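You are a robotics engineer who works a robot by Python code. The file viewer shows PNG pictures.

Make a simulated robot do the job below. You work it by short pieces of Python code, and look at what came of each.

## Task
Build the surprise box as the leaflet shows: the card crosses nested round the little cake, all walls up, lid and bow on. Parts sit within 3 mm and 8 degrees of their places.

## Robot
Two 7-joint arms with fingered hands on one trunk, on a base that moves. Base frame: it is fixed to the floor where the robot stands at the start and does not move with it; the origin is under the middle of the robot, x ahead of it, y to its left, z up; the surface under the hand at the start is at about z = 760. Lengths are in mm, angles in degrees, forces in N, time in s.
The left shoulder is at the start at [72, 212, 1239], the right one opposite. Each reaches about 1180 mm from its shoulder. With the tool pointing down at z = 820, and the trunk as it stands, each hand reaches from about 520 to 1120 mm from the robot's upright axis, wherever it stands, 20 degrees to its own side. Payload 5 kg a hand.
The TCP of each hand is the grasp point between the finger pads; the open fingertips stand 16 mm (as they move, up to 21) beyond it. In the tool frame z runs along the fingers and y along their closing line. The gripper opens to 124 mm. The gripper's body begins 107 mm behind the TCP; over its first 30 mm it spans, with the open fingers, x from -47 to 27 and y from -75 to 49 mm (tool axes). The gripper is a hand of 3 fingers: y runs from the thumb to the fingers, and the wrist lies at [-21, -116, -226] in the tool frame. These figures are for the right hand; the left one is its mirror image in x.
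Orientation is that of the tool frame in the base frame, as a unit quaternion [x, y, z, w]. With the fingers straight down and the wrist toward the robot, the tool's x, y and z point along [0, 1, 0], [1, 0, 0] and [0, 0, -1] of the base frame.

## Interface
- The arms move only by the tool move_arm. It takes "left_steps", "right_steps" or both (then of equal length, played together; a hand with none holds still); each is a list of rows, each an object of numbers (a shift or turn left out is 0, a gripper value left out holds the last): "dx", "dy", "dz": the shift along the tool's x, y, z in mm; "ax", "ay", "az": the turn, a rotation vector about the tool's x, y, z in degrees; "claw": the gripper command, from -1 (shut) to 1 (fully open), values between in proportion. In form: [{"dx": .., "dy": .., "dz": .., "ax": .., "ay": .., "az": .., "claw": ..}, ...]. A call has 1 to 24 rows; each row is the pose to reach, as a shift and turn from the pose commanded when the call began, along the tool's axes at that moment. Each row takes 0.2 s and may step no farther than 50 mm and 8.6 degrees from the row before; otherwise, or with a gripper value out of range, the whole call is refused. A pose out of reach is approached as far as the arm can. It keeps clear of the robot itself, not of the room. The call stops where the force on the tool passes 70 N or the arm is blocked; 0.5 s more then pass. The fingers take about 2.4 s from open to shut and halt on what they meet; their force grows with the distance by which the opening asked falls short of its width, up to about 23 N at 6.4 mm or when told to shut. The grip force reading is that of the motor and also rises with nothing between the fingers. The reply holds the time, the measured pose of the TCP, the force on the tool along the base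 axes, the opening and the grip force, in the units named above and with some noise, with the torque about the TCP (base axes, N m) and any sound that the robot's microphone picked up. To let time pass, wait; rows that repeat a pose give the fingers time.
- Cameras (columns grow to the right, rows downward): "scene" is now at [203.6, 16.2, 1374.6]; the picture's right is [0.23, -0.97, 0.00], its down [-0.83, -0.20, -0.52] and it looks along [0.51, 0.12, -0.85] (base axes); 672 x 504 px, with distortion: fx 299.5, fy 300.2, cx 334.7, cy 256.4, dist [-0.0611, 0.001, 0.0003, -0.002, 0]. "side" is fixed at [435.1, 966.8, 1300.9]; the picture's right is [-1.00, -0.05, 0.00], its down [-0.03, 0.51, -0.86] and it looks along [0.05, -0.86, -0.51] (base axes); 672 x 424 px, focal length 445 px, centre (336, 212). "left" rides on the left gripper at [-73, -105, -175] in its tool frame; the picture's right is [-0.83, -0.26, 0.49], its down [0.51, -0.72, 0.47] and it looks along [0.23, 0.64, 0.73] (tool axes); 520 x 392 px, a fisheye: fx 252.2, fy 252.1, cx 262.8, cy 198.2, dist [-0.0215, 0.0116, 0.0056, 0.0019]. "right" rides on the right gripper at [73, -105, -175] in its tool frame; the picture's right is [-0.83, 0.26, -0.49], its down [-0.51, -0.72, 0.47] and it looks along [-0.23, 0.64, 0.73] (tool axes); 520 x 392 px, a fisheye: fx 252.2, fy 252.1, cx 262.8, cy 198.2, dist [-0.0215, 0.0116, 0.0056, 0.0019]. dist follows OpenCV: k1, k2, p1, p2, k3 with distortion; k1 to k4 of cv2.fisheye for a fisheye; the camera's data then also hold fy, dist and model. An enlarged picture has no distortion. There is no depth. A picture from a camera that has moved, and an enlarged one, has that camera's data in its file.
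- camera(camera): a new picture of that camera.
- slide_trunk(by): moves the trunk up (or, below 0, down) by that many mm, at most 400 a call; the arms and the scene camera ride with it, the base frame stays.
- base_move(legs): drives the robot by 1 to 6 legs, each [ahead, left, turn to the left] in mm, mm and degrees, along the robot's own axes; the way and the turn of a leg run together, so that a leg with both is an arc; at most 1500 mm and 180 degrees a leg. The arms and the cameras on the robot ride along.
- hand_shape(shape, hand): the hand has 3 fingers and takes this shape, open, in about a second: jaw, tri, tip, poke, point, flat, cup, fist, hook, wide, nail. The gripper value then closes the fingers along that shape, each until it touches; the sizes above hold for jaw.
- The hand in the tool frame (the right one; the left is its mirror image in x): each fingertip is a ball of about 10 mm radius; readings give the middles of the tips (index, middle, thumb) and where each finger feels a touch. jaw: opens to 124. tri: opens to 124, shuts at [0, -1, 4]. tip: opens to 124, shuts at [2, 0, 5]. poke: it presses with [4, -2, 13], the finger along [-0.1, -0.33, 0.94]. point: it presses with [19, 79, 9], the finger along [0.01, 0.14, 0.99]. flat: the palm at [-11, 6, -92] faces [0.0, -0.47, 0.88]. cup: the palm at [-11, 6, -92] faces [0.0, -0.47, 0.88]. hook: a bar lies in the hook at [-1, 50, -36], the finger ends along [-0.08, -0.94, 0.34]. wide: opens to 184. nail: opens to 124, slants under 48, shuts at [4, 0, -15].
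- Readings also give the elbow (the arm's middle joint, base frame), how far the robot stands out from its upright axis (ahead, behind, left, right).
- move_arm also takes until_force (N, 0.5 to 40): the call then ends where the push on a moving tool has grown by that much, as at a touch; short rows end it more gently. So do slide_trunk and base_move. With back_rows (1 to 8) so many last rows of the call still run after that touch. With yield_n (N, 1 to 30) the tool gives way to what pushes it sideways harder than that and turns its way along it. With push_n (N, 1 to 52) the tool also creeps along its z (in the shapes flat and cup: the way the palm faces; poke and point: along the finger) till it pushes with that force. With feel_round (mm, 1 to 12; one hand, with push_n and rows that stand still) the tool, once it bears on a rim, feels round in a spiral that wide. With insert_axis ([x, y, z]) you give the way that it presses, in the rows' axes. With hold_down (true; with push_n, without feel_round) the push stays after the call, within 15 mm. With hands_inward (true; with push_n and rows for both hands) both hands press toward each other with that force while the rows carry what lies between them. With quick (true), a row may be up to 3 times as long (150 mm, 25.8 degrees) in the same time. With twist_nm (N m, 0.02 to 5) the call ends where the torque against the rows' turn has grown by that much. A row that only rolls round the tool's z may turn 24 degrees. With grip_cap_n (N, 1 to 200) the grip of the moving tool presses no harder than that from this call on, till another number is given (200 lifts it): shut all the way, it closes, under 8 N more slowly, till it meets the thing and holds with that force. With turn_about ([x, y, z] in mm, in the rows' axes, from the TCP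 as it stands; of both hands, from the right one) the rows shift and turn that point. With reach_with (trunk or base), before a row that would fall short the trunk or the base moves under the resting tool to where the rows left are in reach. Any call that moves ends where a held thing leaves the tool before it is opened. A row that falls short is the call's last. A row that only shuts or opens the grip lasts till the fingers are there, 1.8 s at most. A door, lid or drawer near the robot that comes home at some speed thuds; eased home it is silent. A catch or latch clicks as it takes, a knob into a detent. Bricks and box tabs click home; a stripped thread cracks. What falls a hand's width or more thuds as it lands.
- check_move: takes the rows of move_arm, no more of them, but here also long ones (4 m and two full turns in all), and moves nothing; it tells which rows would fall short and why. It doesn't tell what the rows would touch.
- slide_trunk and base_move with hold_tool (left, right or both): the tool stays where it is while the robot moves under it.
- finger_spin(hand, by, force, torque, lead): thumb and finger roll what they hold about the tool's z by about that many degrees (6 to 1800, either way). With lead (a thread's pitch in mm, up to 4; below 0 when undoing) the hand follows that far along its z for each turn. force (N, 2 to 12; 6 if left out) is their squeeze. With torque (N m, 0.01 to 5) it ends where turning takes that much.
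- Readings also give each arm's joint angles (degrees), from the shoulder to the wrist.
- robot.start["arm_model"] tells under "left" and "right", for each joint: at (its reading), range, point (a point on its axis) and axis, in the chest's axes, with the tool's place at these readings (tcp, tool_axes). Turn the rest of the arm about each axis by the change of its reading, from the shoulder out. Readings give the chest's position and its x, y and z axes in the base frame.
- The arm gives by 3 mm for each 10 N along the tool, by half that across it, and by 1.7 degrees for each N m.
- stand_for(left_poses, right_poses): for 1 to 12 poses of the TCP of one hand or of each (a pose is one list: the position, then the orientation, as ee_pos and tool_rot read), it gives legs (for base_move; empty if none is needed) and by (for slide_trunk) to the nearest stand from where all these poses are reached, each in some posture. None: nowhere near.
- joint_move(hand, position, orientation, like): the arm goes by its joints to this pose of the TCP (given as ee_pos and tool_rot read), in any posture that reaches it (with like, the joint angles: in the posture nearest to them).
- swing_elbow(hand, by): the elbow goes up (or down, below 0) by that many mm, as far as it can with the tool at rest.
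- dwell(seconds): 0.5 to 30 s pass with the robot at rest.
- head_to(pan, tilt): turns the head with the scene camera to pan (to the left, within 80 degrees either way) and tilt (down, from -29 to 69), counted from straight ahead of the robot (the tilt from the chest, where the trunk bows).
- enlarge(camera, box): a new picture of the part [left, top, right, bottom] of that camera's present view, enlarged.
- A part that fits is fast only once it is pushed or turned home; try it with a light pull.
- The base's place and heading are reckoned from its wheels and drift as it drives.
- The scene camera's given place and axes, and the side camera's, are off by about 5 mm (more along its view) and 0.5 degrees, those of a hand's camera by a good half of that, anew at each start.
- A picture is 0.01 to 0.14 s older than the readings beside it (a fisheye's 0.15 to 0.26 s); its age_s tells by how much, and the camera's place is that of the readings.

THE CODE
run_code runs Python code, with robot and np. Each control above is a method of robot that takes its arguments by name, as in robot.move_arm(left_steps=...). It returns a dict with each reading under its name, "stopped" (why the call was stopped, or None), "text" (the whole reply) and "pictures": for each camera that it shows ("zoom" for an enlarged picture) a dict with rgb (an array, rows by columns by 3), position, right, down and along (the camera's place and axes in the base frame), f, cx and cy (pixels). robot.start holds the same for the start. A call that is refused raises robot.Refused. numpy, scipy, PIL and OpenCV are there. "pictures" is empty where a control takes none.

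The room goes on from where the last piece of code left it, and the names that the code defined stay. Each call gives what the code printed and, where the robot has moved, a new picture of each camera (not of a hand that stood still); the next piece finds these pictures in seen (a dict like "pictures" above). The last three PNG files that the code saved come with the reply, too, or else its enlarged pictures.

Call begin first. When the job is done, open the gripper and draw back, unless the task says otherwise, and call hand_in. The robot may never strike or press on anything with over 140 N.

Request:
begin()

```text
The code runs in /workdir/runs/start0.
t: 0.0
left_ee_pos: [527.6, 287.9, 1023.8]
left_tool_rot: [0.707, 0.707, -0.002, -0.001]
left_contact_force: [0.2, -0.3, 0.1]
left_moment: [0.01, -0.01, 0.01]
left_finger_gap: 123.7
left_grip_force: 0.0
left_shape: jaw
left_fingertips: [[-9.5, 71.3, 4.8], [16.4, 71.2, 5.0], [0.0, -71.8, 2.0]]
left_joint angles: [47.3, 54.4, -5.4, 143.8, 50.5, -103.7, 45.2]
left_elbow: [202.5, 599.1, 989.8]
right_ee_pos: [623.5, -208.9, 1031.0]
right_tool_rot: [0.707, 0.707, 0.001, 0.0]
right_contact_force: [-0.1, -0.3, 0.5]
right_moment: [0.01, 0.02, 0.0]
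right_finger_gap: 123.7
right_grip_force: 0.0
right_shape: jaw
right_fingertips: [[8.2, 71.2, 4.7], [-15.7, 71.8, 4.6], [0.2, -71.8, 2.3]]
right_joint angles: [62.5, 34.6, -18.1, 132.6, 35.5, -113.9, 38.8]
right_elbow: [329.4, -474.7, 936.0]
trunk travel left (down, up): [-434.0, 130.0]
robot x, y, heading: [-0.0, -1.5, 0.2]
stands out: [720.0, 260.0, 695.0, 564.0]
chest position: [54.3, -0.5, 1247.9]
chest axes: [[0.8896, 0.0, -0.4566], [0.0, 1.0, 0.0], [0.4566, 0.0, 0.8896]]
head pan, tilt: [13.4, 58.7]
at 0 s; pictures: scene, right, left, side
```

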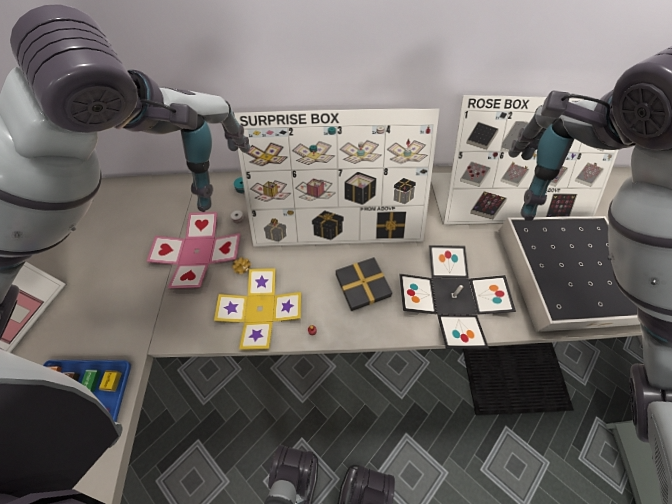

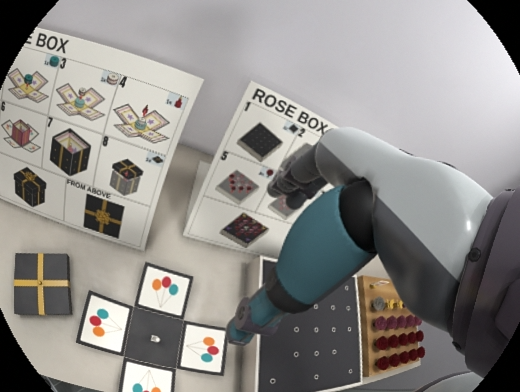

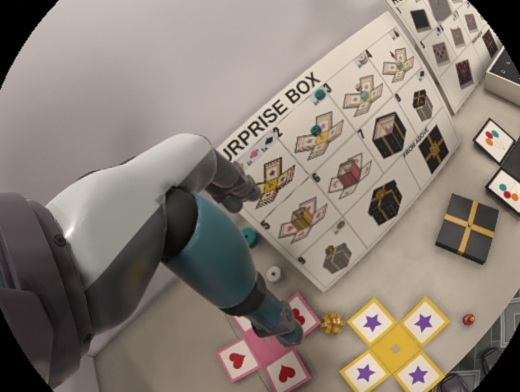

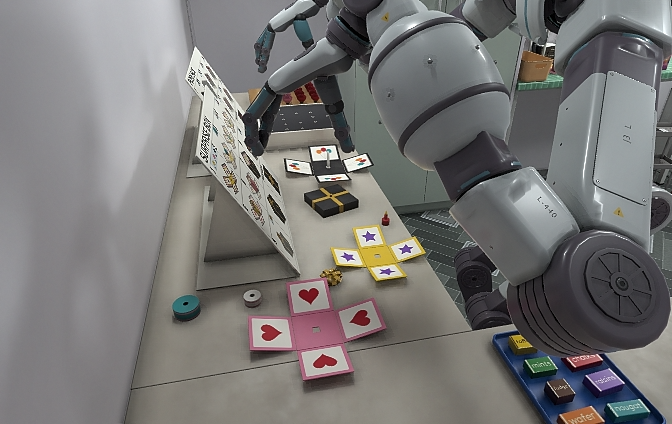

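```python
from PIL import Image
def save(p,name): Image.fromarray(p['rgb']).save(name)
r=robot.enlarge(camera='scene',box=[235,105,345,190]); save(r['pictures']['zoom'],'a.png'); print(r['text']); print(r['pictures']['zoom']['rgb'].shape)
r=robot.enlarge(camera='scene',box=[330,105,440,190]); save(r['pictures']['zoom'],'b.png')
r=robot.enlarge(camera='scene',box=[235,160,440,255]); save(r['pictures']['zoom'],'c.png')
print({k:v for k,v in r['pictures']['zoom'].items() if k!='rgb'})
print(robot.start.keys())
```

```text
5.75 times; it has an f, cx and cy of its own
(506, 672, 3)
{'position': array([ 203.6,   16.2, 1374.6]), 'right': array([ 0.2313, -0.9729,  0.    ]), 'down': array([-0.8314, -0.1977, -0.5194]), 'along': array([ 0.5053,  0.1201, -0.8546]), 'f': 968.0, 'cx': 325.7, 'cy': 412.9, 'age_s': 0.051}
dict_keys(['stopped', 'text', 't', 'left_ee_pos', 'left_tool_rot', 'left_contact_force', 'left_moment', 'left_finger_gap', 'left_grip_force', 'left_shape', 'left_fingertips', 'left_joint angles', 'left_elbow', 'right_ee_pos', 'right_tool_rot', 'right_contact_force', 'right_moment', 'right_finger_gap', 'right_grip_force', 'right_shape', 'right_fingertips', 'right_joint angles', 'right_elbow', 'trunk travel left (down, up)', 'robot x, y, heading', 'stands out', 'chest position', 'chest axes', 'head pan, tilt', 'pictures', 'arm_model'])
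at 0 s; pictures: a.png, b.png, c.png
```

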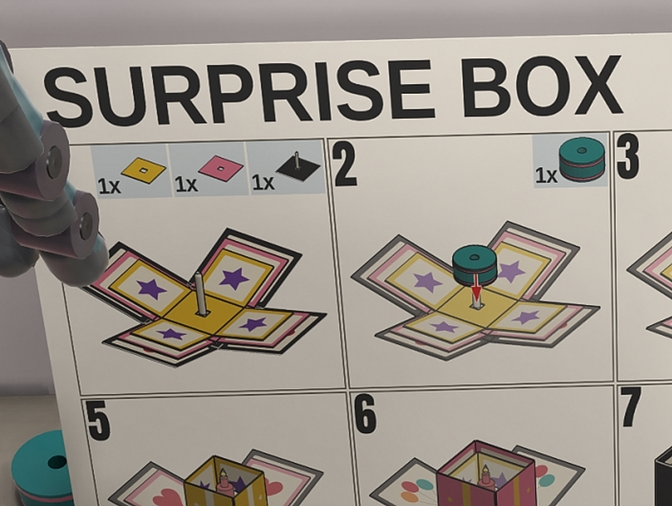

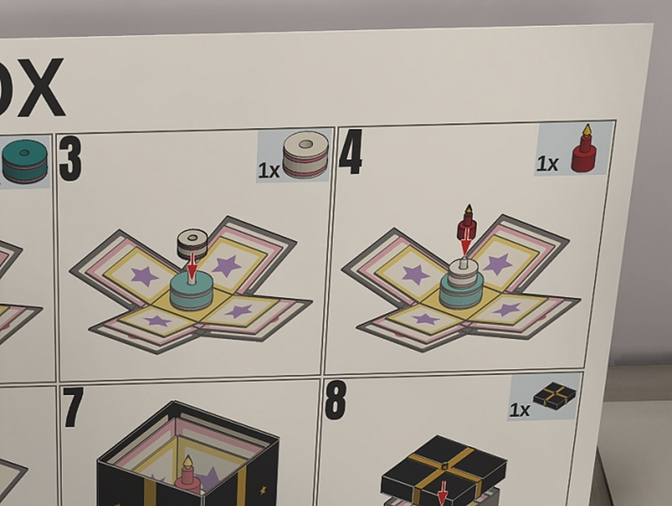

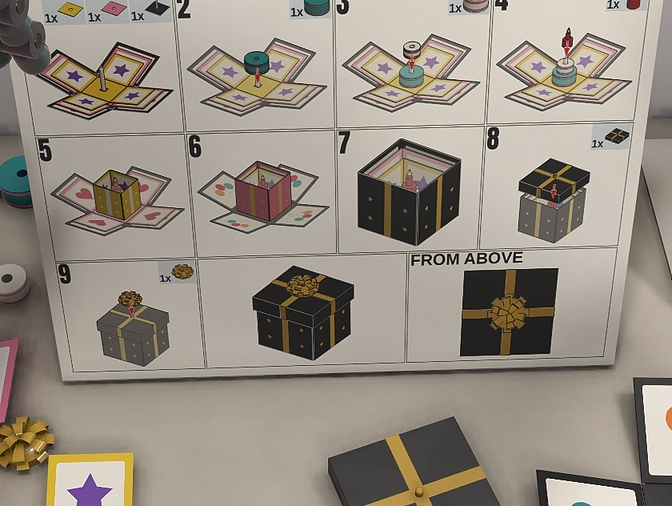

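```python
r=robot.enlarge(camera='scene',box=[240,165,345,245]); save(r['pictures']['zoom'],'a.png')
r=robot.enlarge(camera='scene',box=[335,165,440,245]); save(r['pictures']['zoom'],'b.png')
r=robot.enlarge(camera='scene',box=[395,240,525,350]); save(r['pictures']['zoom'],'c.png')
print(robot.start['arm_model'])
```

```text
{'left': {'at': [47.29, 54.44, -5.35, 143.81, 50.49, -103.71, 45.17], 'range': [[-66.0, 170.0], [-23.0, 147.0], [-147.0, 147.0], [2.0, 144.0], [-164.0, 164.0], [-115.0, 115.0], [-172.0, 172.0]], 'point': [[20.0, 127.9, 0.0], [20.0, 211.7, 0.0], [81.3, 328.5, -56.6], [250.7, 598.9, -164.3], [293.2, 517.3, -51.2], [319.3, 310.5, 165.0], [368.7, 310.5, 140.8]], 'axis': [[0.0, -1.0, 0.0], [0.6783, 0.0, 0.7347], [-0.4273, -0.8135, 0.3945], [0.5318, -0.579, -0.618], [-0.0868, 0.6886, -0.7199], [-0.3116, -0.7052, -0.6369], [-0.8987, 0.0011, 0.4385]], 'slides': [False, False, False, False, False, False, False], 'tcp': [524.8, 288.9, 16.6], 'tool_axes': [[0.0008, 1.0, -0.0007], [0.8911, -0.0004, 0.4538], [0.4538, -0.001, -0.8911]]}, 'right': {'at': [62.49, 34.65, -18.09, 132.55, 35.53, -113.94, 38.8], 'range': [[-66.0, 170.0], [-23.0, 147.0], [-147.0, 147.0], [2.0, 144.0], [-164.0, 164.0], [-115.0, 115.0], [-172.0, 172.0]], 'point': [[20.0, -128.0, 0.0], [20.0, -211.7, 0.0], [124.7, -293.3, -54.5], [390.4, -474.6, -154.4], [416.5, -402.5, -30.4], [400.1, -230.5, 215.2], [449.6, -230.5, 191.3]], 'axis': [[0.0, -1.0, 0.0], [-0.4619, 0.0, -0.8869], [0.7296, -0.5686, -0.38], [-0.336, -0.782, 0.525], [-0.0546, 0.5726, 0.818], [0.273, -0.7794, 0.5639], [0.9, -0.0001, -0.4359]], 'slides': [False, False, False, False, False, False, False], 'tcp': [606.0, -209.2, 67.4], 'tool_axes': [[0.0001, 1.0, 0.0001], [0.8897, -0.0001, 0.4565], [0.4565, 0.0, -0.8897]]}}
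at 0 s; pictures: a.png, b.png, c.png
```

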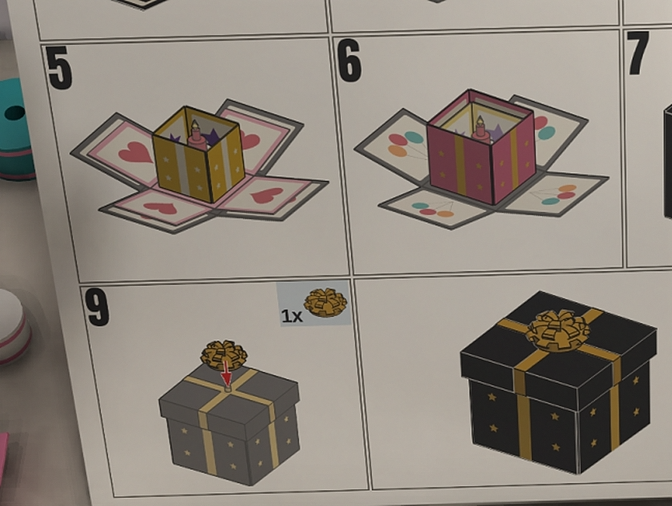

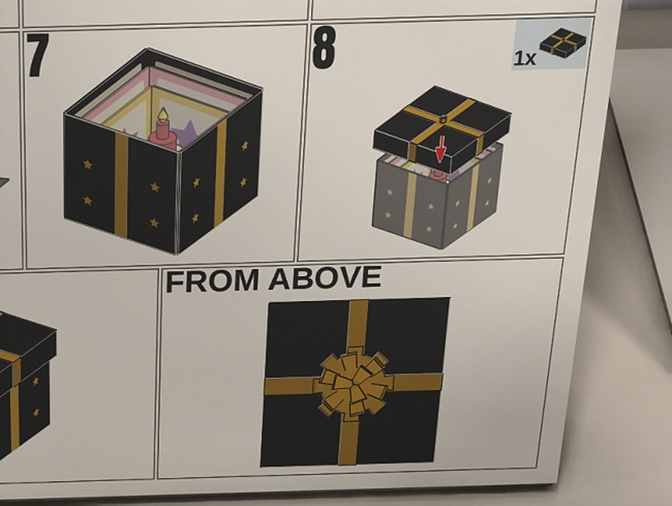

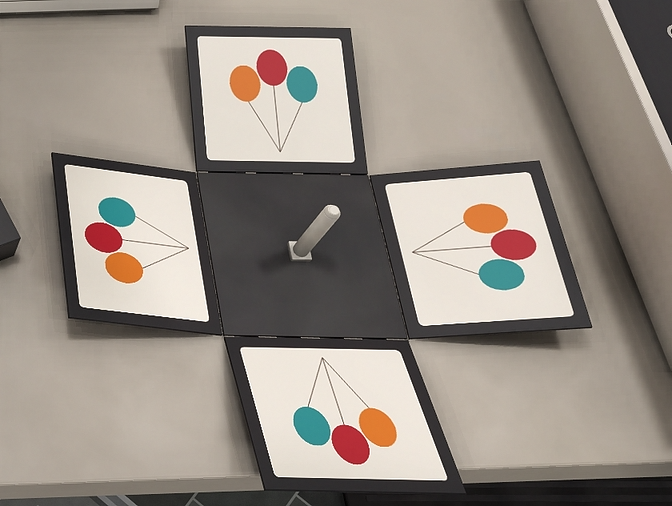

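```python
r=robot.enlarge(camera='scene',box=[140,170,280,295]); save(r['pictures']['zoom'],'a.png')
r=robot.enlarge(camera='scene',box=[210,250,340,355]); save(r['pictures']['zoom'],'b.png')
r=robot.enlarge(camera='side',box=[275,135,400,230]); save(r['pictures']['zoom'],'c.png')
```

```text
at 0 s; pictures: a.png, b.png, c.png
```

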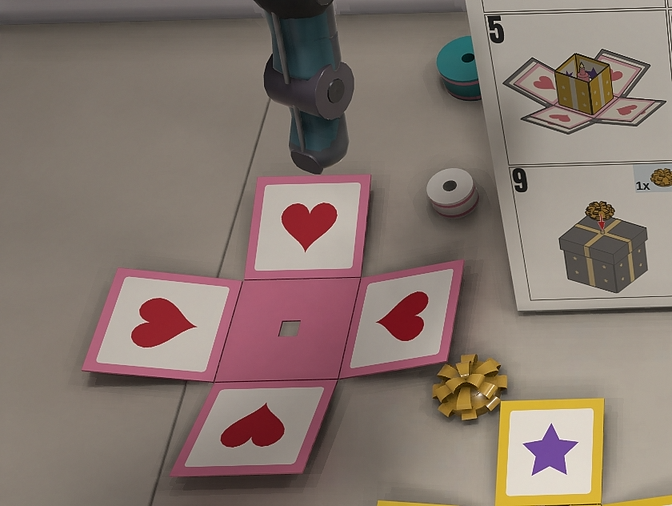

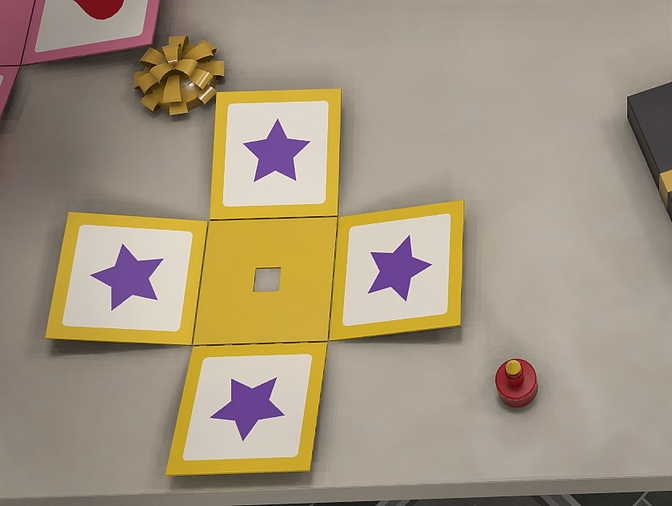

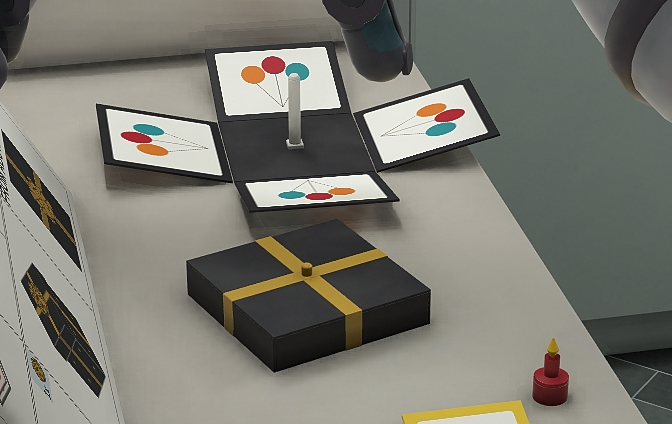

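```python
r=robot.enlarge(camera='side',box=[310,205,435,295]); save(r['pictures']['zoom'],'a.png')
r=robot.enlarge(camera='side',box=[240,265,395,385]); save(r['pictures']['zoom'],'b.png')
r=robot.enlarge(camera='side',box=[160,265,275,340]); save(r['pictures']['zoom'],'c.png')
```

```text
at 0 s; pictures: a.png, b.png, c.png
```

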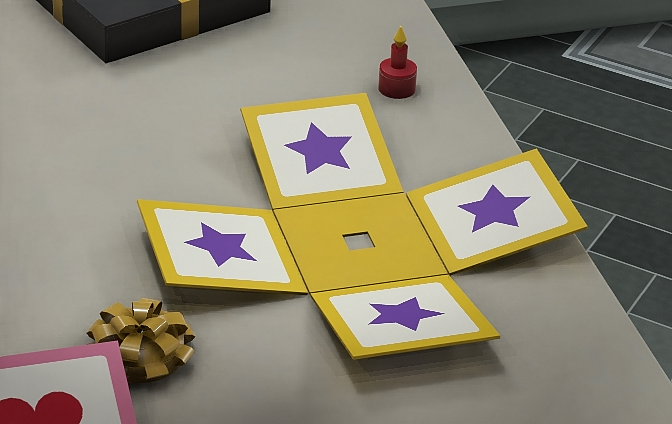

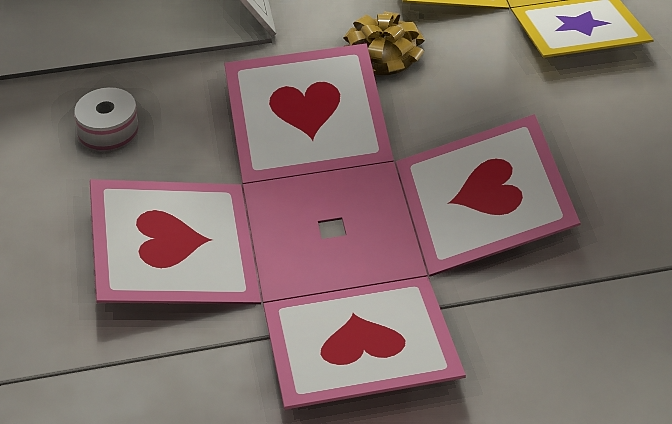

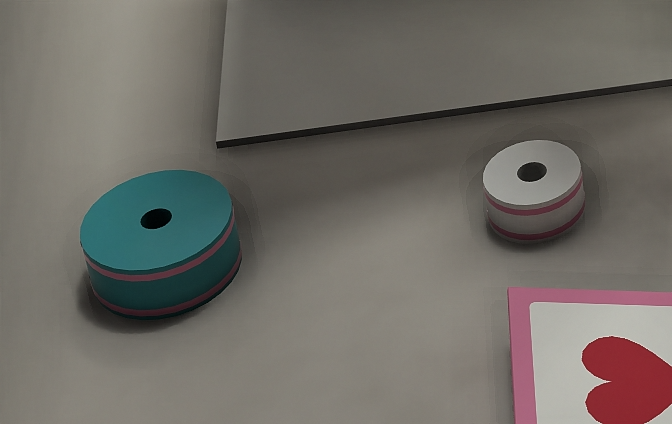

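```python
import cv2, time
from scipy.spatial.transform import Rotation as Rot
from scipy.optimize import least_squares
np.set_printoptions(precision=2,suppress=True,linewidth=160)
def zoom(cam,box,name=None):
    p=robot.enlarge(camera=cam,box=[int(round(b)) for b in box])['pictures']['zoom']
    if name: save(p,name)
    return p
def ray(p,u,v):
    if 'dist' in p:
        K=np.array([[p['f'],0,p['cx']],[0,p.get('fy',p['f']),p['cy']],[0,0,1.]])
        pt=np.array([[[u,v]]],float)
        if 'fish' in str(p.get('model','')): x,y=cv2.fisheye.undistortPoints(pt,K,np.array(p['dist'],float)).ravel()
        else: x,y=cv2.undistortPoints(pt,K,np.array(p['dist'],float)).ravel()
    else: x,y=(u-p['cx'])/p['f'],(v-p['cy'])/p['f']
    d=np.array(p['right'])*x+np.array(p['down'])*y+np.array(p['along'])
    return np.array(p['position'],float),d/np.linalg.norm(d)
def proj(p,X):
    X=np.atleast_2d(np.array(X,float))-p['position']
    c=np.stack([X@p['right'],X@p['down'],X@p['along']],1)
    if 'dist' in p:
        K=np.array([[p['f'],0,p['cx']],[0,p.get('fy',p['f']),p['cy']],[0,0,1.]])
        if 'fish' in str(p.get('model','')): o=cv2.fisheye.projectPoints(c[None],np.zeros(3),np.zeros(3),K,np.array(p['dist'],float))[0].reshape(-1,2)
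        else: o=cv2.projectPoints(c,np.zeros(3),np.zeros(3),K,np.array(p['dist'],float))[0].reshape(-1,2)
    else: o=np.stack([p['cx']+p['f']*c[:,0]/c[:,2],p['cy']+p['f']*c[:,1]/c[:,2]],1)
    return o
def onz(p,u,v,z):
    o,d=ray(p,u,v); return o+d*(z-o[2])/d[2]
def tri(*obs):
    A=np.zeros((3,3));b=np.zeros(3);rs=[]
    for p,u,v in obs:
        o,d=ray(p,u,v);M=np.eye(3)-np.outer(d,d);A+=M;b+=M@o;rs.append((o,M))
    X=np.linalg.solve(A,b)
    return X,[round(float(np.linalg.norm(M@(X-o))),1) for o,M in rs]
for k,p in robot.start['pictures'].items(): print(k,{a:b for a,b in p.items() if a!='rgb'})
sK=zoom('scene',[395,240,525,350]); sP=zoom('scene',[140,170,280,295]); sY=zoom('scene',[210,250,340,355])
dK=zoom('side',[275,135,400,230]); dY=zoom('side',[310,205,435,295]); dP=zoom('side',[240,265,395,385]); dT=zoom('side',[160,265,275,340])
print('black')
for n,a,b in [('fl',(197,172),(233,182)),('fr',(369,175),(219,121)),('nr',(409,338),(352,113)),('nl',(223,335),(377,170)),('post',(333,210),(294,76)),
  ('F l',(185,26),(104,165)),('F r',(351,28),(96,104)),('R f',(540,161),(205,48)),('R n',(592,327),(335,41)),('N r',(465,492),(470,79)),('N l',(264,490),(500,135)),('L n',(68,318),(399,200)),('L f',(52,153),(247,211))]:
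    print(n,*tri((sK,*a),(dK,*b)))
print('yellow')
for n,a,b in [('fl',(208,220),(309,293)),('fr',(338,216),(273,209)),('nr',(328,341),(405,192)),('nl',(193,345),(449,273)),('hole',(267,279),(359,241)),
  ('F l',(216,92),(166,286)),('F r',(341,89),(137,200)),('R f',(464,200),(240,107)),('R n',(461,325),(366,93)),('N r',(310,471),(538,149)),('N l',(166,474),(587,228)),('L n',(45,338),(500,336)),('L f',(68,212),(353,358)),('candle tip',(513,364),(401,27))]:
    print(n,*tri((sY,*a),(dY,*b)))
print('pink')
for n,a,b in [('fl',(243,280),(262,302)),('fr',(361,277),(243,183)),('nr',(339,379),(396,161)),('nl',(214,381),(428,276)),('hole',(289,328),(331,228)),
  ('F l',(258,177),(96,301)),('F r',(371,175),(90,180)),('R f',(464,260),(224,62)),('R n',(447,361),(366,43)),('N r',(303,472),(536,115)),('N l',(170,475),(580,223)),('L n',(82,371),(466,376)),('L f',(118,268),(283,407)),('white',(450,185),(105,107))]:
    print(n,*tri((sP,*a),(dP,*b)))
print('teal',*tri((sP,468,58),(dT,156,218)))
```

```text
scene {'position': array([ 203.6,   16.2, 1374.6]), 'right': array([ 0.23, -0.97,  0.  ]), 'down': array([-0.83, -0.2 , -0.52]), 'along': array([ 0.51,  0.12, -0.85]), 'f': 299.5, 'cx': 334.7, 'cy': 256.4, 'fy': 300.2, 'dist': array([-0.06,  0.  ,  0.  , -0.  ,  0.  ]), 'model': 'radial', 'age_s': 0.051}
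right {'position': array([ 518.7, -136.3, 1206.2]), 'right': array([ 0.26, -0.83,  0.49]), 'down': array([-0.72, -0.51, -0.47]), 'along': array([ 0.64, -0.23, -0.73]), 'f': 252.2, 'cx': 262.8, 'cy': 198.2, 'fy': 252.1, 'dist': array([-0.02,  0.01,  0.01,  0.  ]), 'model': 'fisheye', 'age_s': 0.166}
left {'position': array([ 423.7,  216.7, 1198.8]), 'right': array([-0.26, -0.83, -0.49]), 'down': array([-0.72,  0.51, -0.47]), 'along': array([ 0.64,  0.23, -0.73]), 'f': 252.2, 'cx': 262.8, 'cy': 198.2, 'fy': 252.1, 'dist': array([-0.02,  0.01,  0.01,  0.  ]), 'model': 'fisheye', 'age_s': 0.199}
side {'position': array([ 435.1,  966.8, 1300.9]), 'right': array([-1.  , -0.05,  0.  ]), 'down': array([-0.03,  0.51, -0.86]), 'along': array([ 0.05, -0.86, -0.51]), 'f': 445.4, 'cx': 336.0, 'cy': 212.0, 'age_s': 0.049}
black
fl [ 553.96 -127.03  769.29] [2.2, 2.2]
fr [ 570.86 -211.01  771.97] [2.2, 2.2]
nr [ 486.11 -229.27  771.79] [2.9, 2.9]
nl [ 467.17 -143.84  771.84] [3.0, 3.0]
post [ 519.61 -177.18  818.8 ] [2.4, 2.4]
F l [ 629.84 -111.11  786.48] [2.1, 2.1]
F r [ 647.35 -195.45  788.85] [1.8, 1.8]
R f [ 586.83 -285.56  791.61] [1.6, 1.6]
R n [ 500.95 -302.15  792.58] [3.0, 3.0]
N r [ 410.37 -243.35  791.63] [3.6, 3.6]
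N l [ 392.26 -160.16  789.69] [3.2, 3.2]
L n [451.97 -69.35 788.32] [2.7, 2.7]
L f [537.99 -52.06 787.27] [1.8, 1.8]
yellow
fl [415.48 266.21 764.81] [4.0, 4.0]
fr [430.91 207.9  765.83] [4.0, 4.0]
nr [372.73 192.4  766.14] [4.3, 4.3]
nl [357.19 250.11 765.31] [4.6, 4.6]
hole [394.06 229.18 765.34] [4.3, 4.3]
F l [473.92 281.86 778.17] [3.6, 3.6]
F r [489.05 223.82 779.54] [3.2, 3.2]
R f [446.35 149.82 781.39] [3.3, 3.3]
R n [388.76 134.33 781.28] [4.0, 4.0]
N r [314.19 177.05 780.78] [4.7, 4.7]
N l [299.46 234.73 779.45] [4.9, 4.9]
L n [341.85 308.51 778.87] [4.6, 4.6]
L f [399.48 324.19 778.32] [4.2, 4.2]
candle tip [372.   104.85 800.02] [3.7, 3.7]
pink
fl [525.85 479.74 761.23] [3.4, 3.4]
fr [544.39 407.53 762.43] [3.5, 3.5]
nr [472.25 388.34 762.4 ] [4.2, 4.2]
nl [453.93 461.   761.66] [4.3, 4.3]
hole [499.37 434.44 761.93] [3.4, 3.4]
F l [594.12 497.4  777.22] [2.9, 2.9]
F r [612.36 426.03 778.2 ] [2.6, 2.6]
R f [561.92 339.82 780.19] [2.5, 2.5]
R n [490.8  321.   780.73] [3.2, 3.2]
N r [404.67 371.07 779.79] [4.6, 4.6]
N l [386.24 442.47 779.2 ] [4.6, 4.6]
L n [435.89 528.46 777.17] [4.2, 4.2]
L f [507.89 547.46 776.99] [3.4, 3.4]
white [616.96 373.47 777.09] [2.8, 2.8]
teal [723.91 404.27 780.04] [1.9, 1.9]
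at 0 s; pictures: 018_zoom.png, 019_zoom.png, 020_zoom.png
```

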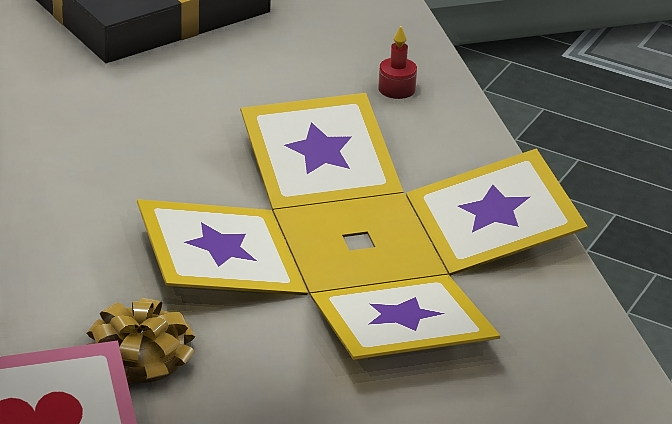

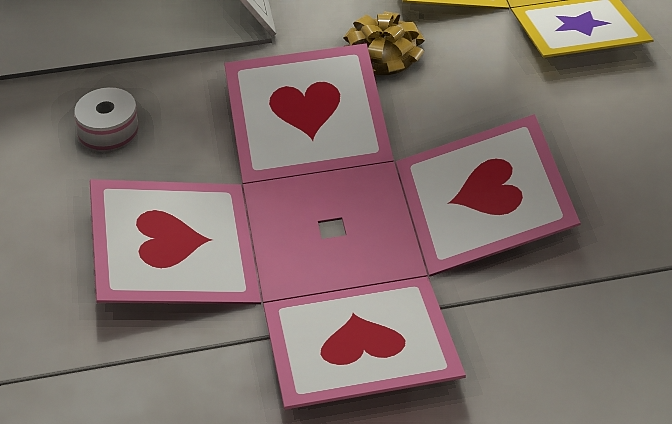

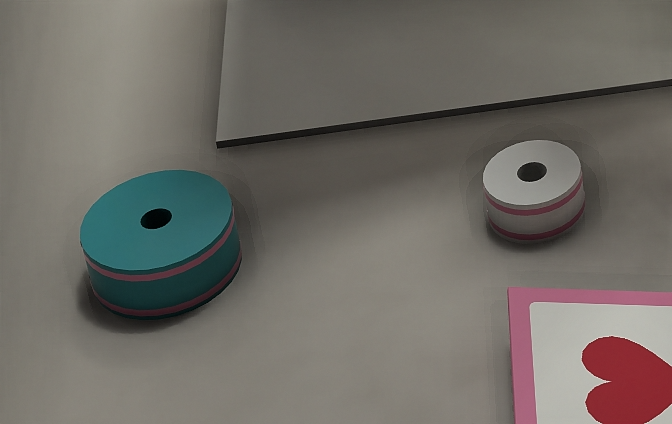

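```python
import datetime; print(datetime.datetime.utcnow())
def Rdown(yaw,tilt_y=0,tilt_x=0):
    # fingers down, tool y at heading yaw; then tilts about tool axes
    R0=np.array([[0,1,0],[1,0,0],[0,0,-1.]]).T
    return Rot.from_euler('z',yaw,degrees=True).as_matrix()@R0@Rot.from_euler('y',tilt_y,degrees=True).as_matrix()@Rot.from_euler('x',tilt_x,degrees=True).as_matrix()
def pose(p,R): return [float(a) for a in p]+[float(a) for a in Rot.from_matrix(R).as_quat()]
for nm,P in [('pinkL',[pose([485,488,780],Rdown(14)),pose([505,-120,790],Rdown(12)),pose([505,-120,900],Rdown(12))]),
             ('pinkR',[pose([513,380,780],Rdown(14)),pose([533,-232,790],Rdown(12))]),
             ('yellowL',[pose([382,274,780],Rdown(14)),pose([505,-120,790],Rdown(12))]),
             ('teal',[pose([724,404,780],Rdown(14)),pose([519,-178,790],Rdown(12))]),
             ('all',[pose([485,488,780],Rdown(14)),pose([382,274,780],Rdown(14)),pose([724,404,780],Rdown(14)),pose([519,-178,790],Rdown(12)),pose([372,105,780],Rdown(0))])]:
    try: print(nm,robot.stand_for(left_poses=P)['text'])
    except Exception as e: print(nm,e)
r=robot.head_to(pan=75,tilt=50); save(r['pictures']['scene'],'a.png')
r=robot.head_to(pan=-75,tilt=50); save(r['pictures']['scene'],'b.png')
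r=robot.head_to(pan=13.4,tilt=58.7); print(r['text'])
```

```text
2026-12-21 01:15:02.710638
pinkL legs: []
by: 0.0
pinkR legs: []
by: 0.0
yellowL legs: []
by: 100.0
teal legs: []
by: 0.0
all legs: []
by: 100.0
Traceback (most recent call last):
  File "code6", line 15, in <module>
    r=robot.head_to(pan=75,tilt=50); save(r['pictures']['scene'],'a.png')
                                          ~~~~~~~~~~~~~^^^^^^^^^
KeyError: 'scene'
at 2 s; pictures: scene, side
```

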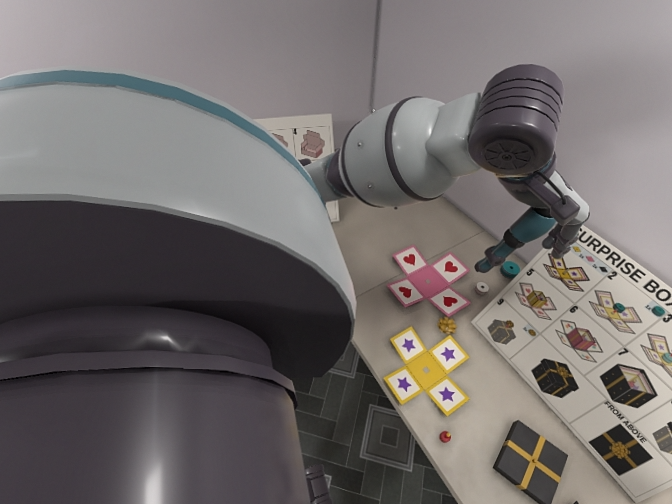

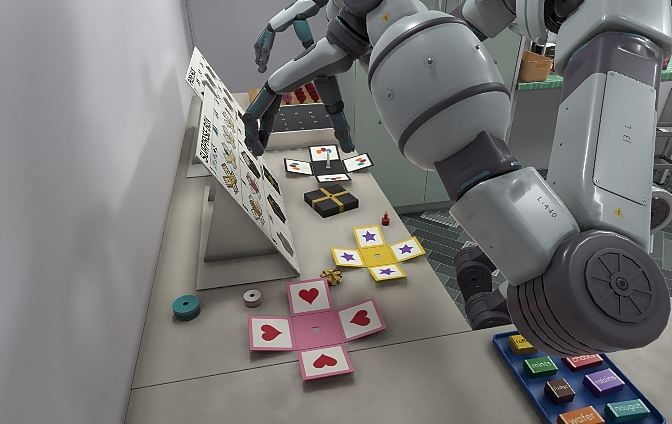

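```python
def cam(c,name=None):
    p=robot.camera(camera=c)['pictures'][c]
    if name: save(p,name)
    return p
robot.head_to(pan=-79,tilt=15); cam('scene','a.png')
robot.head_to(pan=79,tilt=15); cam('scene','b.png')
r=robot.head_to(pan=13.4,tilt=58.7); print(r['text'])
S0=robot.start['pictures']['scene']
for n,uv in [('table edge l',(150,357)),('table edge r',(640,336)),('left table',(105,500)),('leaf l',(250,247)),('leaf r',(425,243)),('rose l',(443,225)),('rosebox fl',(500,245)),('rosebox nl',(533,338)),('lid',(363,283)),('bow',(241,266))]:
    print(n,onz(S0,*uv,762))
```

```text
t: 9.1
left_ee_pos: [527.6, 287.9, 1023.9]
left_tool_rot: [0.707, 0.707, -0.002, -0.001]
left_contact_force: [0.8, 1.1, -0.4]
left_moment: [0.02, -0.02, -0.02]
left_finger_gap: 123.7
left_grip_force: 0.1
left_shape: jaw
left_fingertips: [[-9.5, 71.3, 4.8], [16.4, 71.2, 5.0], [0.0, -71.8, 2.0]]
left_joint angles: [47.3, 54.4, -5.4, 143.8, 50.5, -103.7, 45.2]
left_elbow: [202.5, 599.1, 989.8]
right_ee_pos: [623.4, -208.9, 1031.0]
right_tool_rot: [0.707, 0.707, 0.001, 0.0]
right_contact_force: [0.0, -0.4, 0.7]
right_moment: [0.0, -0.01, 0.01]
right_finger_gap: 123.8
right_grip_force: 0.0
right_shape: jaw
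right_fingertips: [[8.2, 71.2, 4.7], [-15.7, 71.8, 4.6], [0.2, -71.8, 2.3]]
right_joint angles: [62.5, 34.6, -18.1, 132.6, 35.5, -113.9, 38.8]
right_elbow: [329.4, -474.7, 936.0]
trunk travel left (down, up): [-434.0, 130.0]
robot x, y, heading: [-0.0, -1.5, 0.2]
stands out: [720.0, 260.0, 695.0, 564.0]
chest position: [54.3, -0.5, 1247.9]
chest axes: [[0.8897, 0.0, -0.4566], [0.0, 1.0, 0.0], [0.4566, 0.0, 0.8897]]
head pan, tilt: [13.3, 58.7]
table edge l [246.23 412.45 762.  ]
table edge r [ 522.54 -607.01  762.  ]
left table [  5.96 368.84 762.  ]
leaf l [544.03 310.25 762.  ]
leaf r [ 655.34 -106.57  762.  ]
rose l [ 722.83 -148.32  762.  ]
rosebox fl [ 694.27 -293.45  762.  ]
rosebox nl [ 466.85 -354.05  762.  ]
lid [512.    23.32 762.  ]
bow [489.02 311.09 762.  ]
at 9 s; pictures: scene, side, a.png, b.png
```

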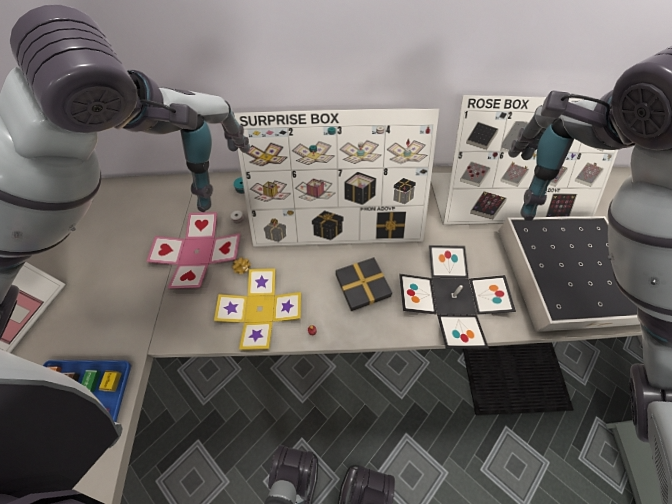

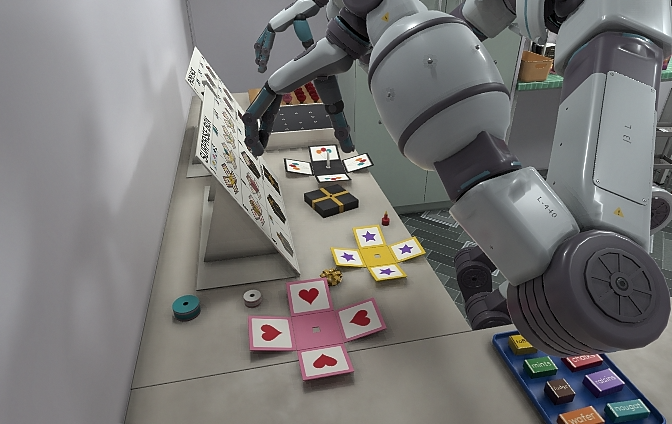

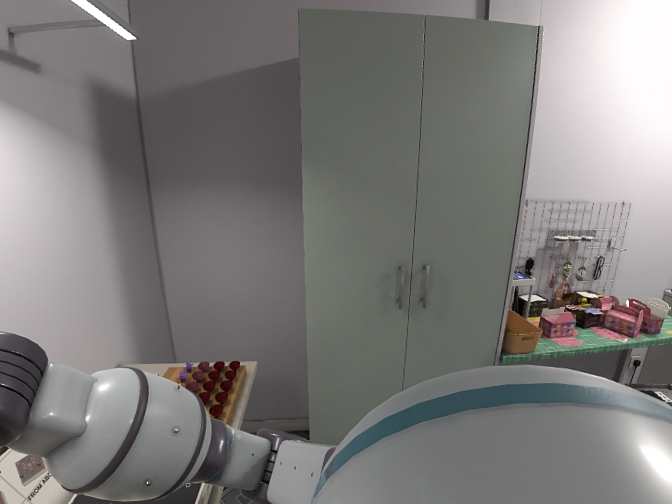

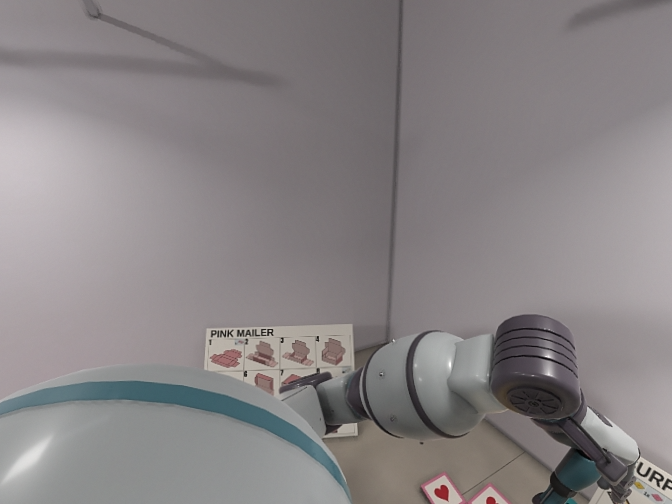

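```python
ST={}
def upd(r):
    for k,v in r.items():
        if k not in('pictures',): ST[k]=v
    return r
r=upd(robot.base_move(legs=[[-140,-130,0],[0,0,14.3]])); print(r['text'])
r=upd(robot.head_to(pan=0,tilt=50))
```

```text
t: 11.6
left_ee_pos: [292.7, 280.3, 1023.3]
left_tool_rot: [0.612, 0.791, -0.002, 0.002]
left_contact_force: [0.0, 0.2, 0.3]
left_moment: [-0.07, -0.01, 0.01]
left_finger_gap: 123.7
left_grip_force: 0.0
left_shape: jaw
left_fingertips: [[-9.5, 71.3, 4.8], [16.4, 71.2, 5.0], [0.0, -71.8, 2.0]]
left_joint angles: [47.0, 54.4, -5.1, 143.8, 50.6, -103.5, 45.1]
left_elbow: [-100.4, 497.9, 987.1]
right_ee_pos: [509.1, -179.3, 1032.1]
right_tool_rot: [0.612, 0.791, -0.002, 0.001]
right_contact_force: [0.0, 1.0, 0.1]
right_moment: [-0.02, -0.01, 0.01]
right_finger_gap: 123.8
right_grip_force: 0.1
right_shape: jaw
right_fingertips: [[8.2, 71.2, 4.7], [-15.7, 71.8, 4.6], [0.2, -71.8, 2.3]]
right_joint angles: [62.6, 34.6, -18.3, 132.5, 35.5, -114.1, 38.8]
right_elbow: [292.9, -509.0, 934.1]
trunk travel left (down, up): [-434.0, 130.0]
robot x, y, heading: [-146.0, -133.4, 14.6]
stands out: [720.0, 260.0, 696.0, 563.0]
chest position: [-93.8, -119.1, 1248.8]
chest axes: [[0.8613, 0.2225, -0.4568], [-0.2506, 0.9681, -0.0011], [0.442, 0.1154, 0.8896]]
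head pan, tilt: [13.3, 58.7]
at 13 s; pictures: scene, right, left, side
```

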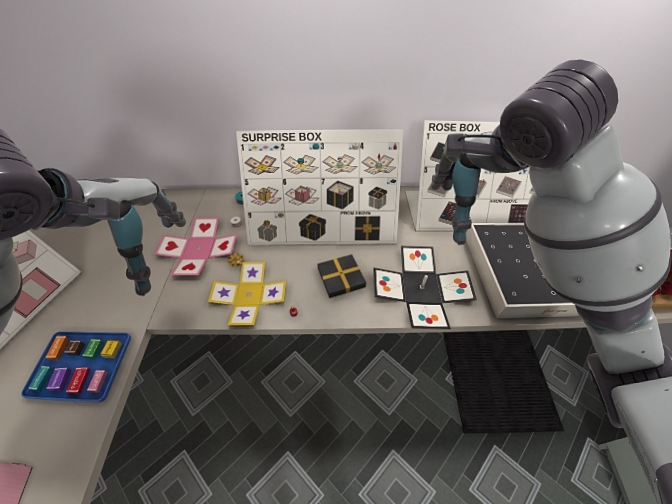

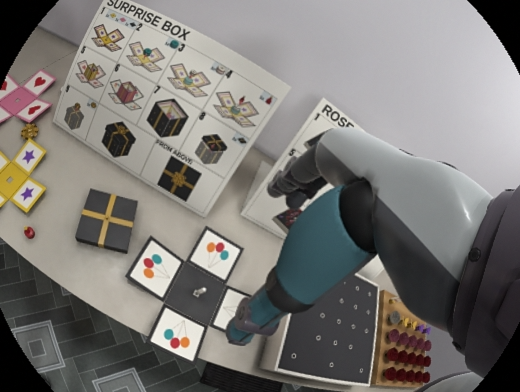

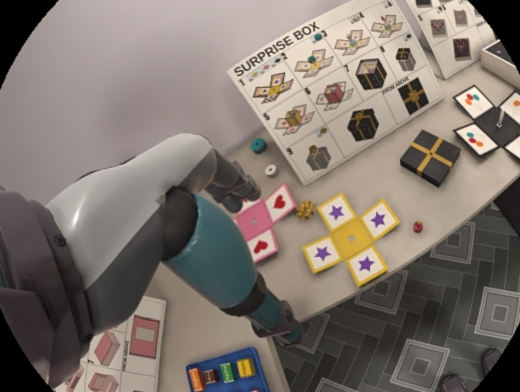

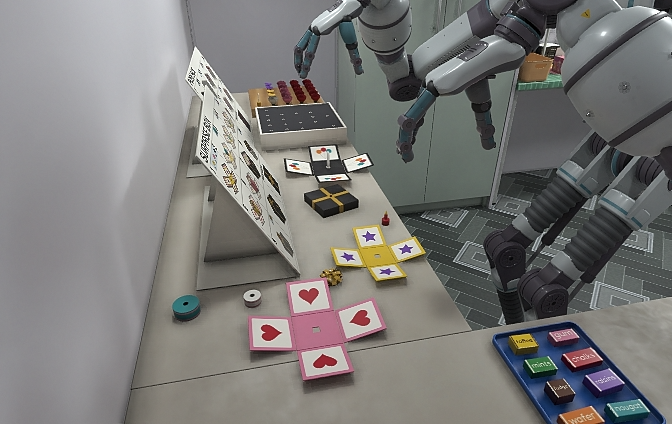

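```python
H=14.6
def Rz(a): return Rot.from_euler('z',a,degrees=True).as_matrix()
def Ry(a): return Rot.from_euler('y',a,degrees=True).as_matrix()
def Rx(a): return Rot.from_euler('x',a,degrees=True).as_matrix()
def T(u,v,z): return Rz(H)@np.array([u,v,z],float)
def Ti(p): return Rz(-H)@np.array(p,float)
def cur(h): return np.array(ST[h+'_ee_pos'],float),Rot.from_quat(ST[h+'_tool_rot']).as_matrix()
def row(p0,R0,p,R,claw=None):
    d=R0.T@(np.array(p,float)-p0); a=Rot.from_matrix(R0.T@R).as_rotvec(degrees=True)
    r=dict(dx=float(d[0]),dy=float(d[1]),dz=float(d[2]),ax=float(a[0]),ay=float(a[1]),az=float(a[2]))
    if claw is not None: r['claw']=float(claw)
    return r
def interp(p0,R0,p,R,step=35,astep=7):
    rv=Rot.from_matrix(R0.T@R).as_rotvec(); n=int(max(1,np.ceil(np.linalg.norm(p-p0)/step),np.ceil(np.degrees(np.linalg.norm(rv))/astep)))
    return [(p0+(p-p0)*k/n,R0@Rot.from_rotvec(rv*k/n).as_matrix()) for k in range(1,n+1)]
def brief(h,r=None):
    p,R=cur(h)
    print(h,'t',ST['t'],'p',p,'F',np.array(ST[h+'_contact_force']),'gap',ST[h+'_finger_gap'],'grip',ST[h+'_grip_force'],'stop',ST.get('stopped'))
    if r is not None:
        for l in r['text'].split('\n'):
            if not l.startswith(('t:','left_ee','left_tool','left_cont','left_mom','left_fing','left_grip','left_sh','left_joint','left_elb','right_ee','right_tool','right_cont','right_mom','right_fing','right_grip','right_sh','right_joint','right_elb','trunk tr','robot x','stands','chest','head pan')): print('   |',l)
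def path(h,poses,claw=None,quiet=False,**kw):
    r=None
    while poses:
        p0,R0=cur(h); ch,poses=poses[:24],poses[24:]
        r=upd(robot.move_arm(**{h+'_steps':[row(p0,R0,p,R,claw) for p,R in ch]},**kw))
        if r['stopped']: break
    if not quiet or r['stopped']: brief(h,r)
    return r
def go(h,p=None,R=None,claw=None,step=35,astep=7,quiet=False,**kw):
    p0,R0=cur(h); p=p0 if p is None else np.array(p,float); R=R0 if R is None else R
    r=path(h,interp(p0,R0,p,R,step,astep),claw,quiet,**kw)
    p1,R1=cur(h); e=np.linalg.norm(p1-p); ea=np.degrees(Rot.from_matrix(R1.T@R).magnitude())
    if (e>2 or ea>1) and not r['stopped']: print('   off by',round(e,1),round(ea,1))
    return r
def rel(h,d,n=None,claw=None,step=35,quiet=False,**kw):
    p0,R0=cur(h); d=np.array(d,float); n=n or int(max(1,np.ceil(np.linalg.norm(d)/step)))
    return path(h,[(p0+d*k/n,R0) for k in range(1,n+1)],claw,quiet,**kw)
def grip(h,claw,n=1,**kw):
    r=upd(robot.move_arm(**{h+'_steps':[dict(claw=float(claw))]*n},**kw)); brief(h,r); return r
def chk(h,p,R):
    p0,R0=cur(h); return robot.check_move(**{h+'_steps':[row(p0,R0,p,R)]})['text']
def zoomat(c,X,size,name=None,base=None):
    # enlarge around 3D point X, size = field width in mm
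    p=base or cam(c); uv=proj(p,X)[0]; dist=np.linalg.norm(np.array(X)-p['position'])
    Hh,W=p['rgb'].shape[:2]; w=min(W,max(size/dist*p['f'],W/6)); hh=w*Hh/W
    l=min(max(uv[0]-w/2,0),W-w); t=min(max(uv[1]-hh/2,0),Hh-hh)
    return zoom(c,[l,t,l+w,t+hh],name)
def panels(c,yaw,half,L,m=5.,ang=(13.5,)*4):
    out=[]
    for k in range(4):
        Rk=Rz(yaw+90*k); a=np.radians(ang[k]); q=[]
        for s,t in [(m,-half+m),(L-m,-half+m),(L-m,half-m),(m,half-m)]:
            q.append(np.array(c,float)+Rk@np.array([half+s*np.cos(a),t,s*np.sin(a)]))
        out.append(q)
    return np.array(out)
from scipy.ndimage import map_coordinates, gaussian_filter
def refine_quad(p,q,rad,g=None):
    if g is None: g=gaussian_filter(p['rgb'][:,:,1:].min(2).astype(float),0.8)
    q=np.array(q,float); Hh,W=g.shape
    for it,rr in enumerate([rad,max(3,rad/3),2.5]):
        c=q.mean(0); lines=[]; worst=1
        for i in range(4):
            a,b=q[i],q[(i+1)%4]; d=(b-a)/np.linalg.norm(b-a); n=np.array([d[1],-d[0]])
            if n@(a-c)<0: n=-n
            s=np.arange(-rr,rr+.01,.25); pts=[]
            ts=np.linspace(.14,.86,30)
            for t in ts:
                P=a+(b-a)*t+s[:,None]*n
                if P.min()<1 or P[:,0].max()>W-2 or P[:,1].max()>Hh-2: continue
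                v=map_coordinates(g,[P[:,1],P[:,0]],order=1); dv=-(v[4:]-v[:-4]); j=dv.argmax()
                if dv[j]<6 or j<2 or j>len(dv)-3: continue
                lo,hi=max(0,j-6),min(len(dv),j+7); w=np.clip(dv[lo:hi]-dv[j]*.4,0,None)
                pts.append(a+(b-a)*t+n*((s[2:-2][lo:hi]*w).sum()/w.sum()))
            if len(pts)<12: return None
            pts=np.array(pts); best=None
            for _ in range(60):
                i1,i2=np.random.choice(len(pts),2,replace=False); dd=pts[i1]-pts[i2]; dd/=np.linalg.norm(dd)
                if abs(dd@d)<.97: continue
                inl=np.abs((pts-pts[i1])@np.array([dd[1],-dd[0]]))<.6
                if best is None or inl.sum()>best.sum(): best=inl
            if best is None: return None
            worst=min(worst,best.sum()/30); P=pts[best]; m=P.mean(0); nn=np.linalg.svd(P-m)[2][1]; lines.append((nn,nn@m))
        q=np.array([np.linalg.solve(np.array([lines[i-1][0],lines[i][0]]),np.array([lines[i-1][1],lines[i][1]])) for i in range(4)])
    return q if worst>=.55 else None
PAN={'K':panels([519.5,-177.8,771],11.7,43.3,79),'P':panels([499.2,434.2,762],14.5,37.2,72),'Y':panels([394,229.2,765.5],14.8,30,62)}
print(Ti(cur('left')[0]),Ti(cur('right')[0]))
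go('right',T(470,-370,920),Rdown(H))
zp=zoomat('right',[519,-178,775],330)
im=zp['rgb'].copy()
for k in range(4):
    q0=proj(zp,PAN['K'][k]); q=refine_quad(zp,q0,16)
    cv2.polylines(im,[q0.round().astype(np.int32)],True,(255,0,0),1)
    if q is not None: cv2.polylines(im,[q.round().astype(np.int32)],True,(0,255,0),1)
Image.fromarray(im).save('a.png')
print({k:v for k,v in zp.items() if k!='rgb'})
print(repr(ST['right_tool_rot']),repr(zp['right'].tolist()))
```

```text
[ 352.6   196.05 1024.2 ] [ 449.21 -301.88 1032.6 ]
right t 14.0 p [ 546.7 -240.6  919. ] F [ 0.   0.4 -0.2] gap 123.9 grip 0.1 stop None
   | right joints allow a turn about the tool's z of: [40.0, -230.0]
{'position': array([ 427.2, -195. , 1093.1]), 'right': array([ 0.46, -0.74,  0.49]), 'down': array([-0.57, -0.67, -0.47]), 'along': array([ 0.68, -0.06, -0.73]), 'f': 306.4, 'cx': 482.2, 'cy': 107.6, 'age_s': 0.157}
[0.612, 0.791, 0.001, -0.001] [0.4624, -0.7388, 0.4903]
at 14 s; pictures: scene, right, side, a.png
```

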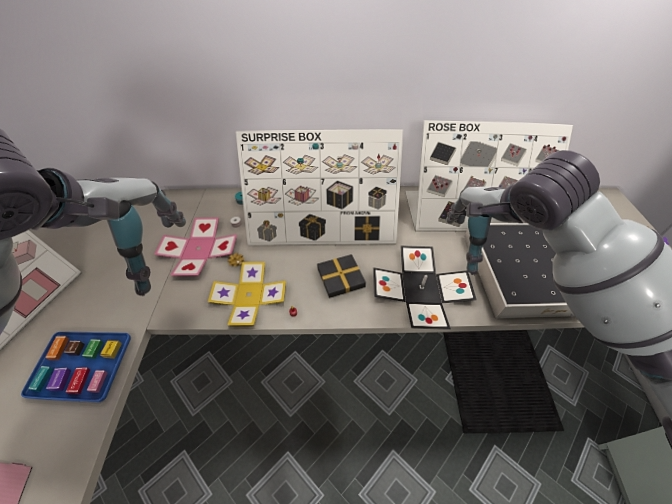

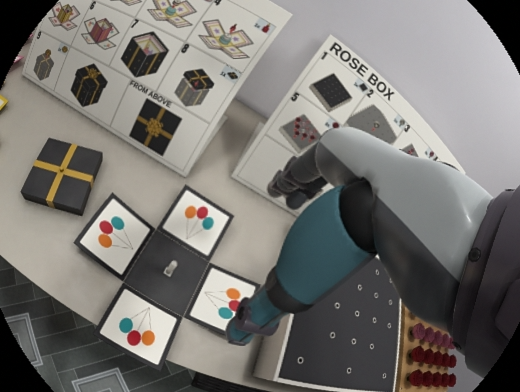

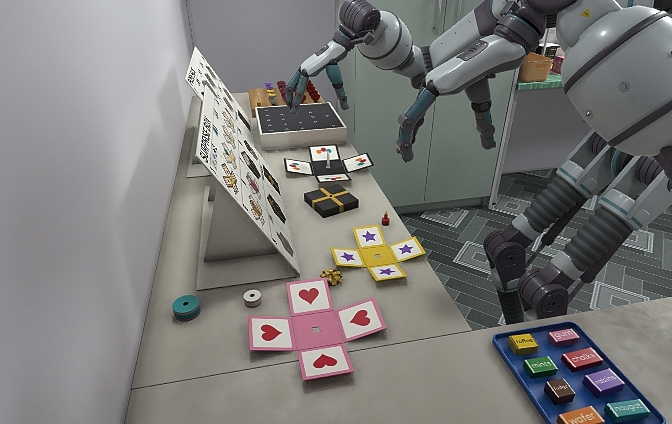

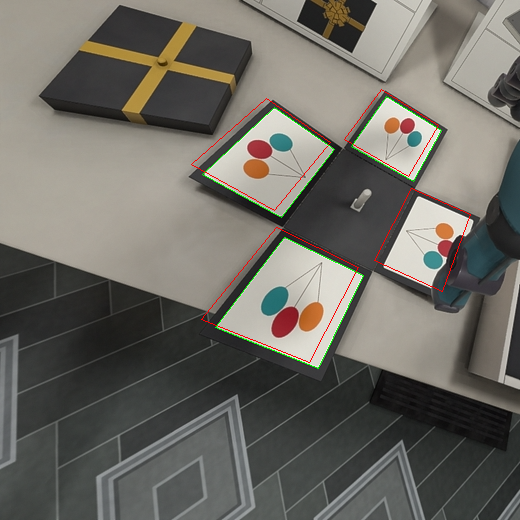

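```python
OBS=[]  # (camname, picdata(without rgb), key, uv(4x2))
def nd(p): return {k:v for k,v in p.items() if k!='rgb'}
def collect(c,keys,corr=lambda c,p:p,size=115,rad_mm=7):
    base=cam(c); n=0
    for key in keys:
        for k in range(4):
            Q=PAN[key][k]; b=corr(c,base); X=Q.mean(0)
            dv=X-b['position']; dist=np.linalg.norm(dv)
            if dv@b['along']/dist<.55: continue
            uv=proj(b,Q); Hh,W=base['rgb'].shape[:2]
            if uv.min()<8 or uv[:,0].max()>W-8 or uv[:,1].max()>Hh-8: continue
            zp=zoomat(c,X,size*W/Hh,base=b); z2=corr(c,zp)
            q0=proj(z2,Q); q=refine_quad(zp,q0,rad_mm*zp['f']/(dv@b['along']))
            if q is not None: OBS.append((c,nd(zp),(key,k),q,len(VIEWS))); n+=1
    VIEWS.append(c); print(c,'panels',n)
VIEWS=[]
t0=time.time()
collect('right','K')
collect('side','KPY'); collect('scene','KPY')
for (u,v,z,yaw,ty,tx) in [(450,-400,900,-15,0,0),(500,-330,900,45,0,0),(520,-270,900,90,0,0),(500,-370,900,30,0,-20),(420,-340,890,10,0,20),(450,-330,890,10,-20,0),(430,-200,900,0,15,0)]:
    go('right',T(u,v,z),Rdown(H+yaw,ty,tx),quiet=True); robot.dwell(seconds=.5); collect('right','KY')
print(time.time()-t0); brief('right')
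cam('scene','a.png')
```

```text
right panels 0
side panels 12
scene panels 7
right panels 0
right panels 3
right panels 4
right panels 2
   off by 3.3 0.5
right panels 1
right panels 1
   off by 2.4 0.3
right panels 2
62.05771255493164
right t 29.1 p [468.9 -84.8 900.2] F [-0.4 -0.7  0.1] gap 123.9 grip 0.0 stop None
at 30 s; pictures: scene, right, side, a.png
```

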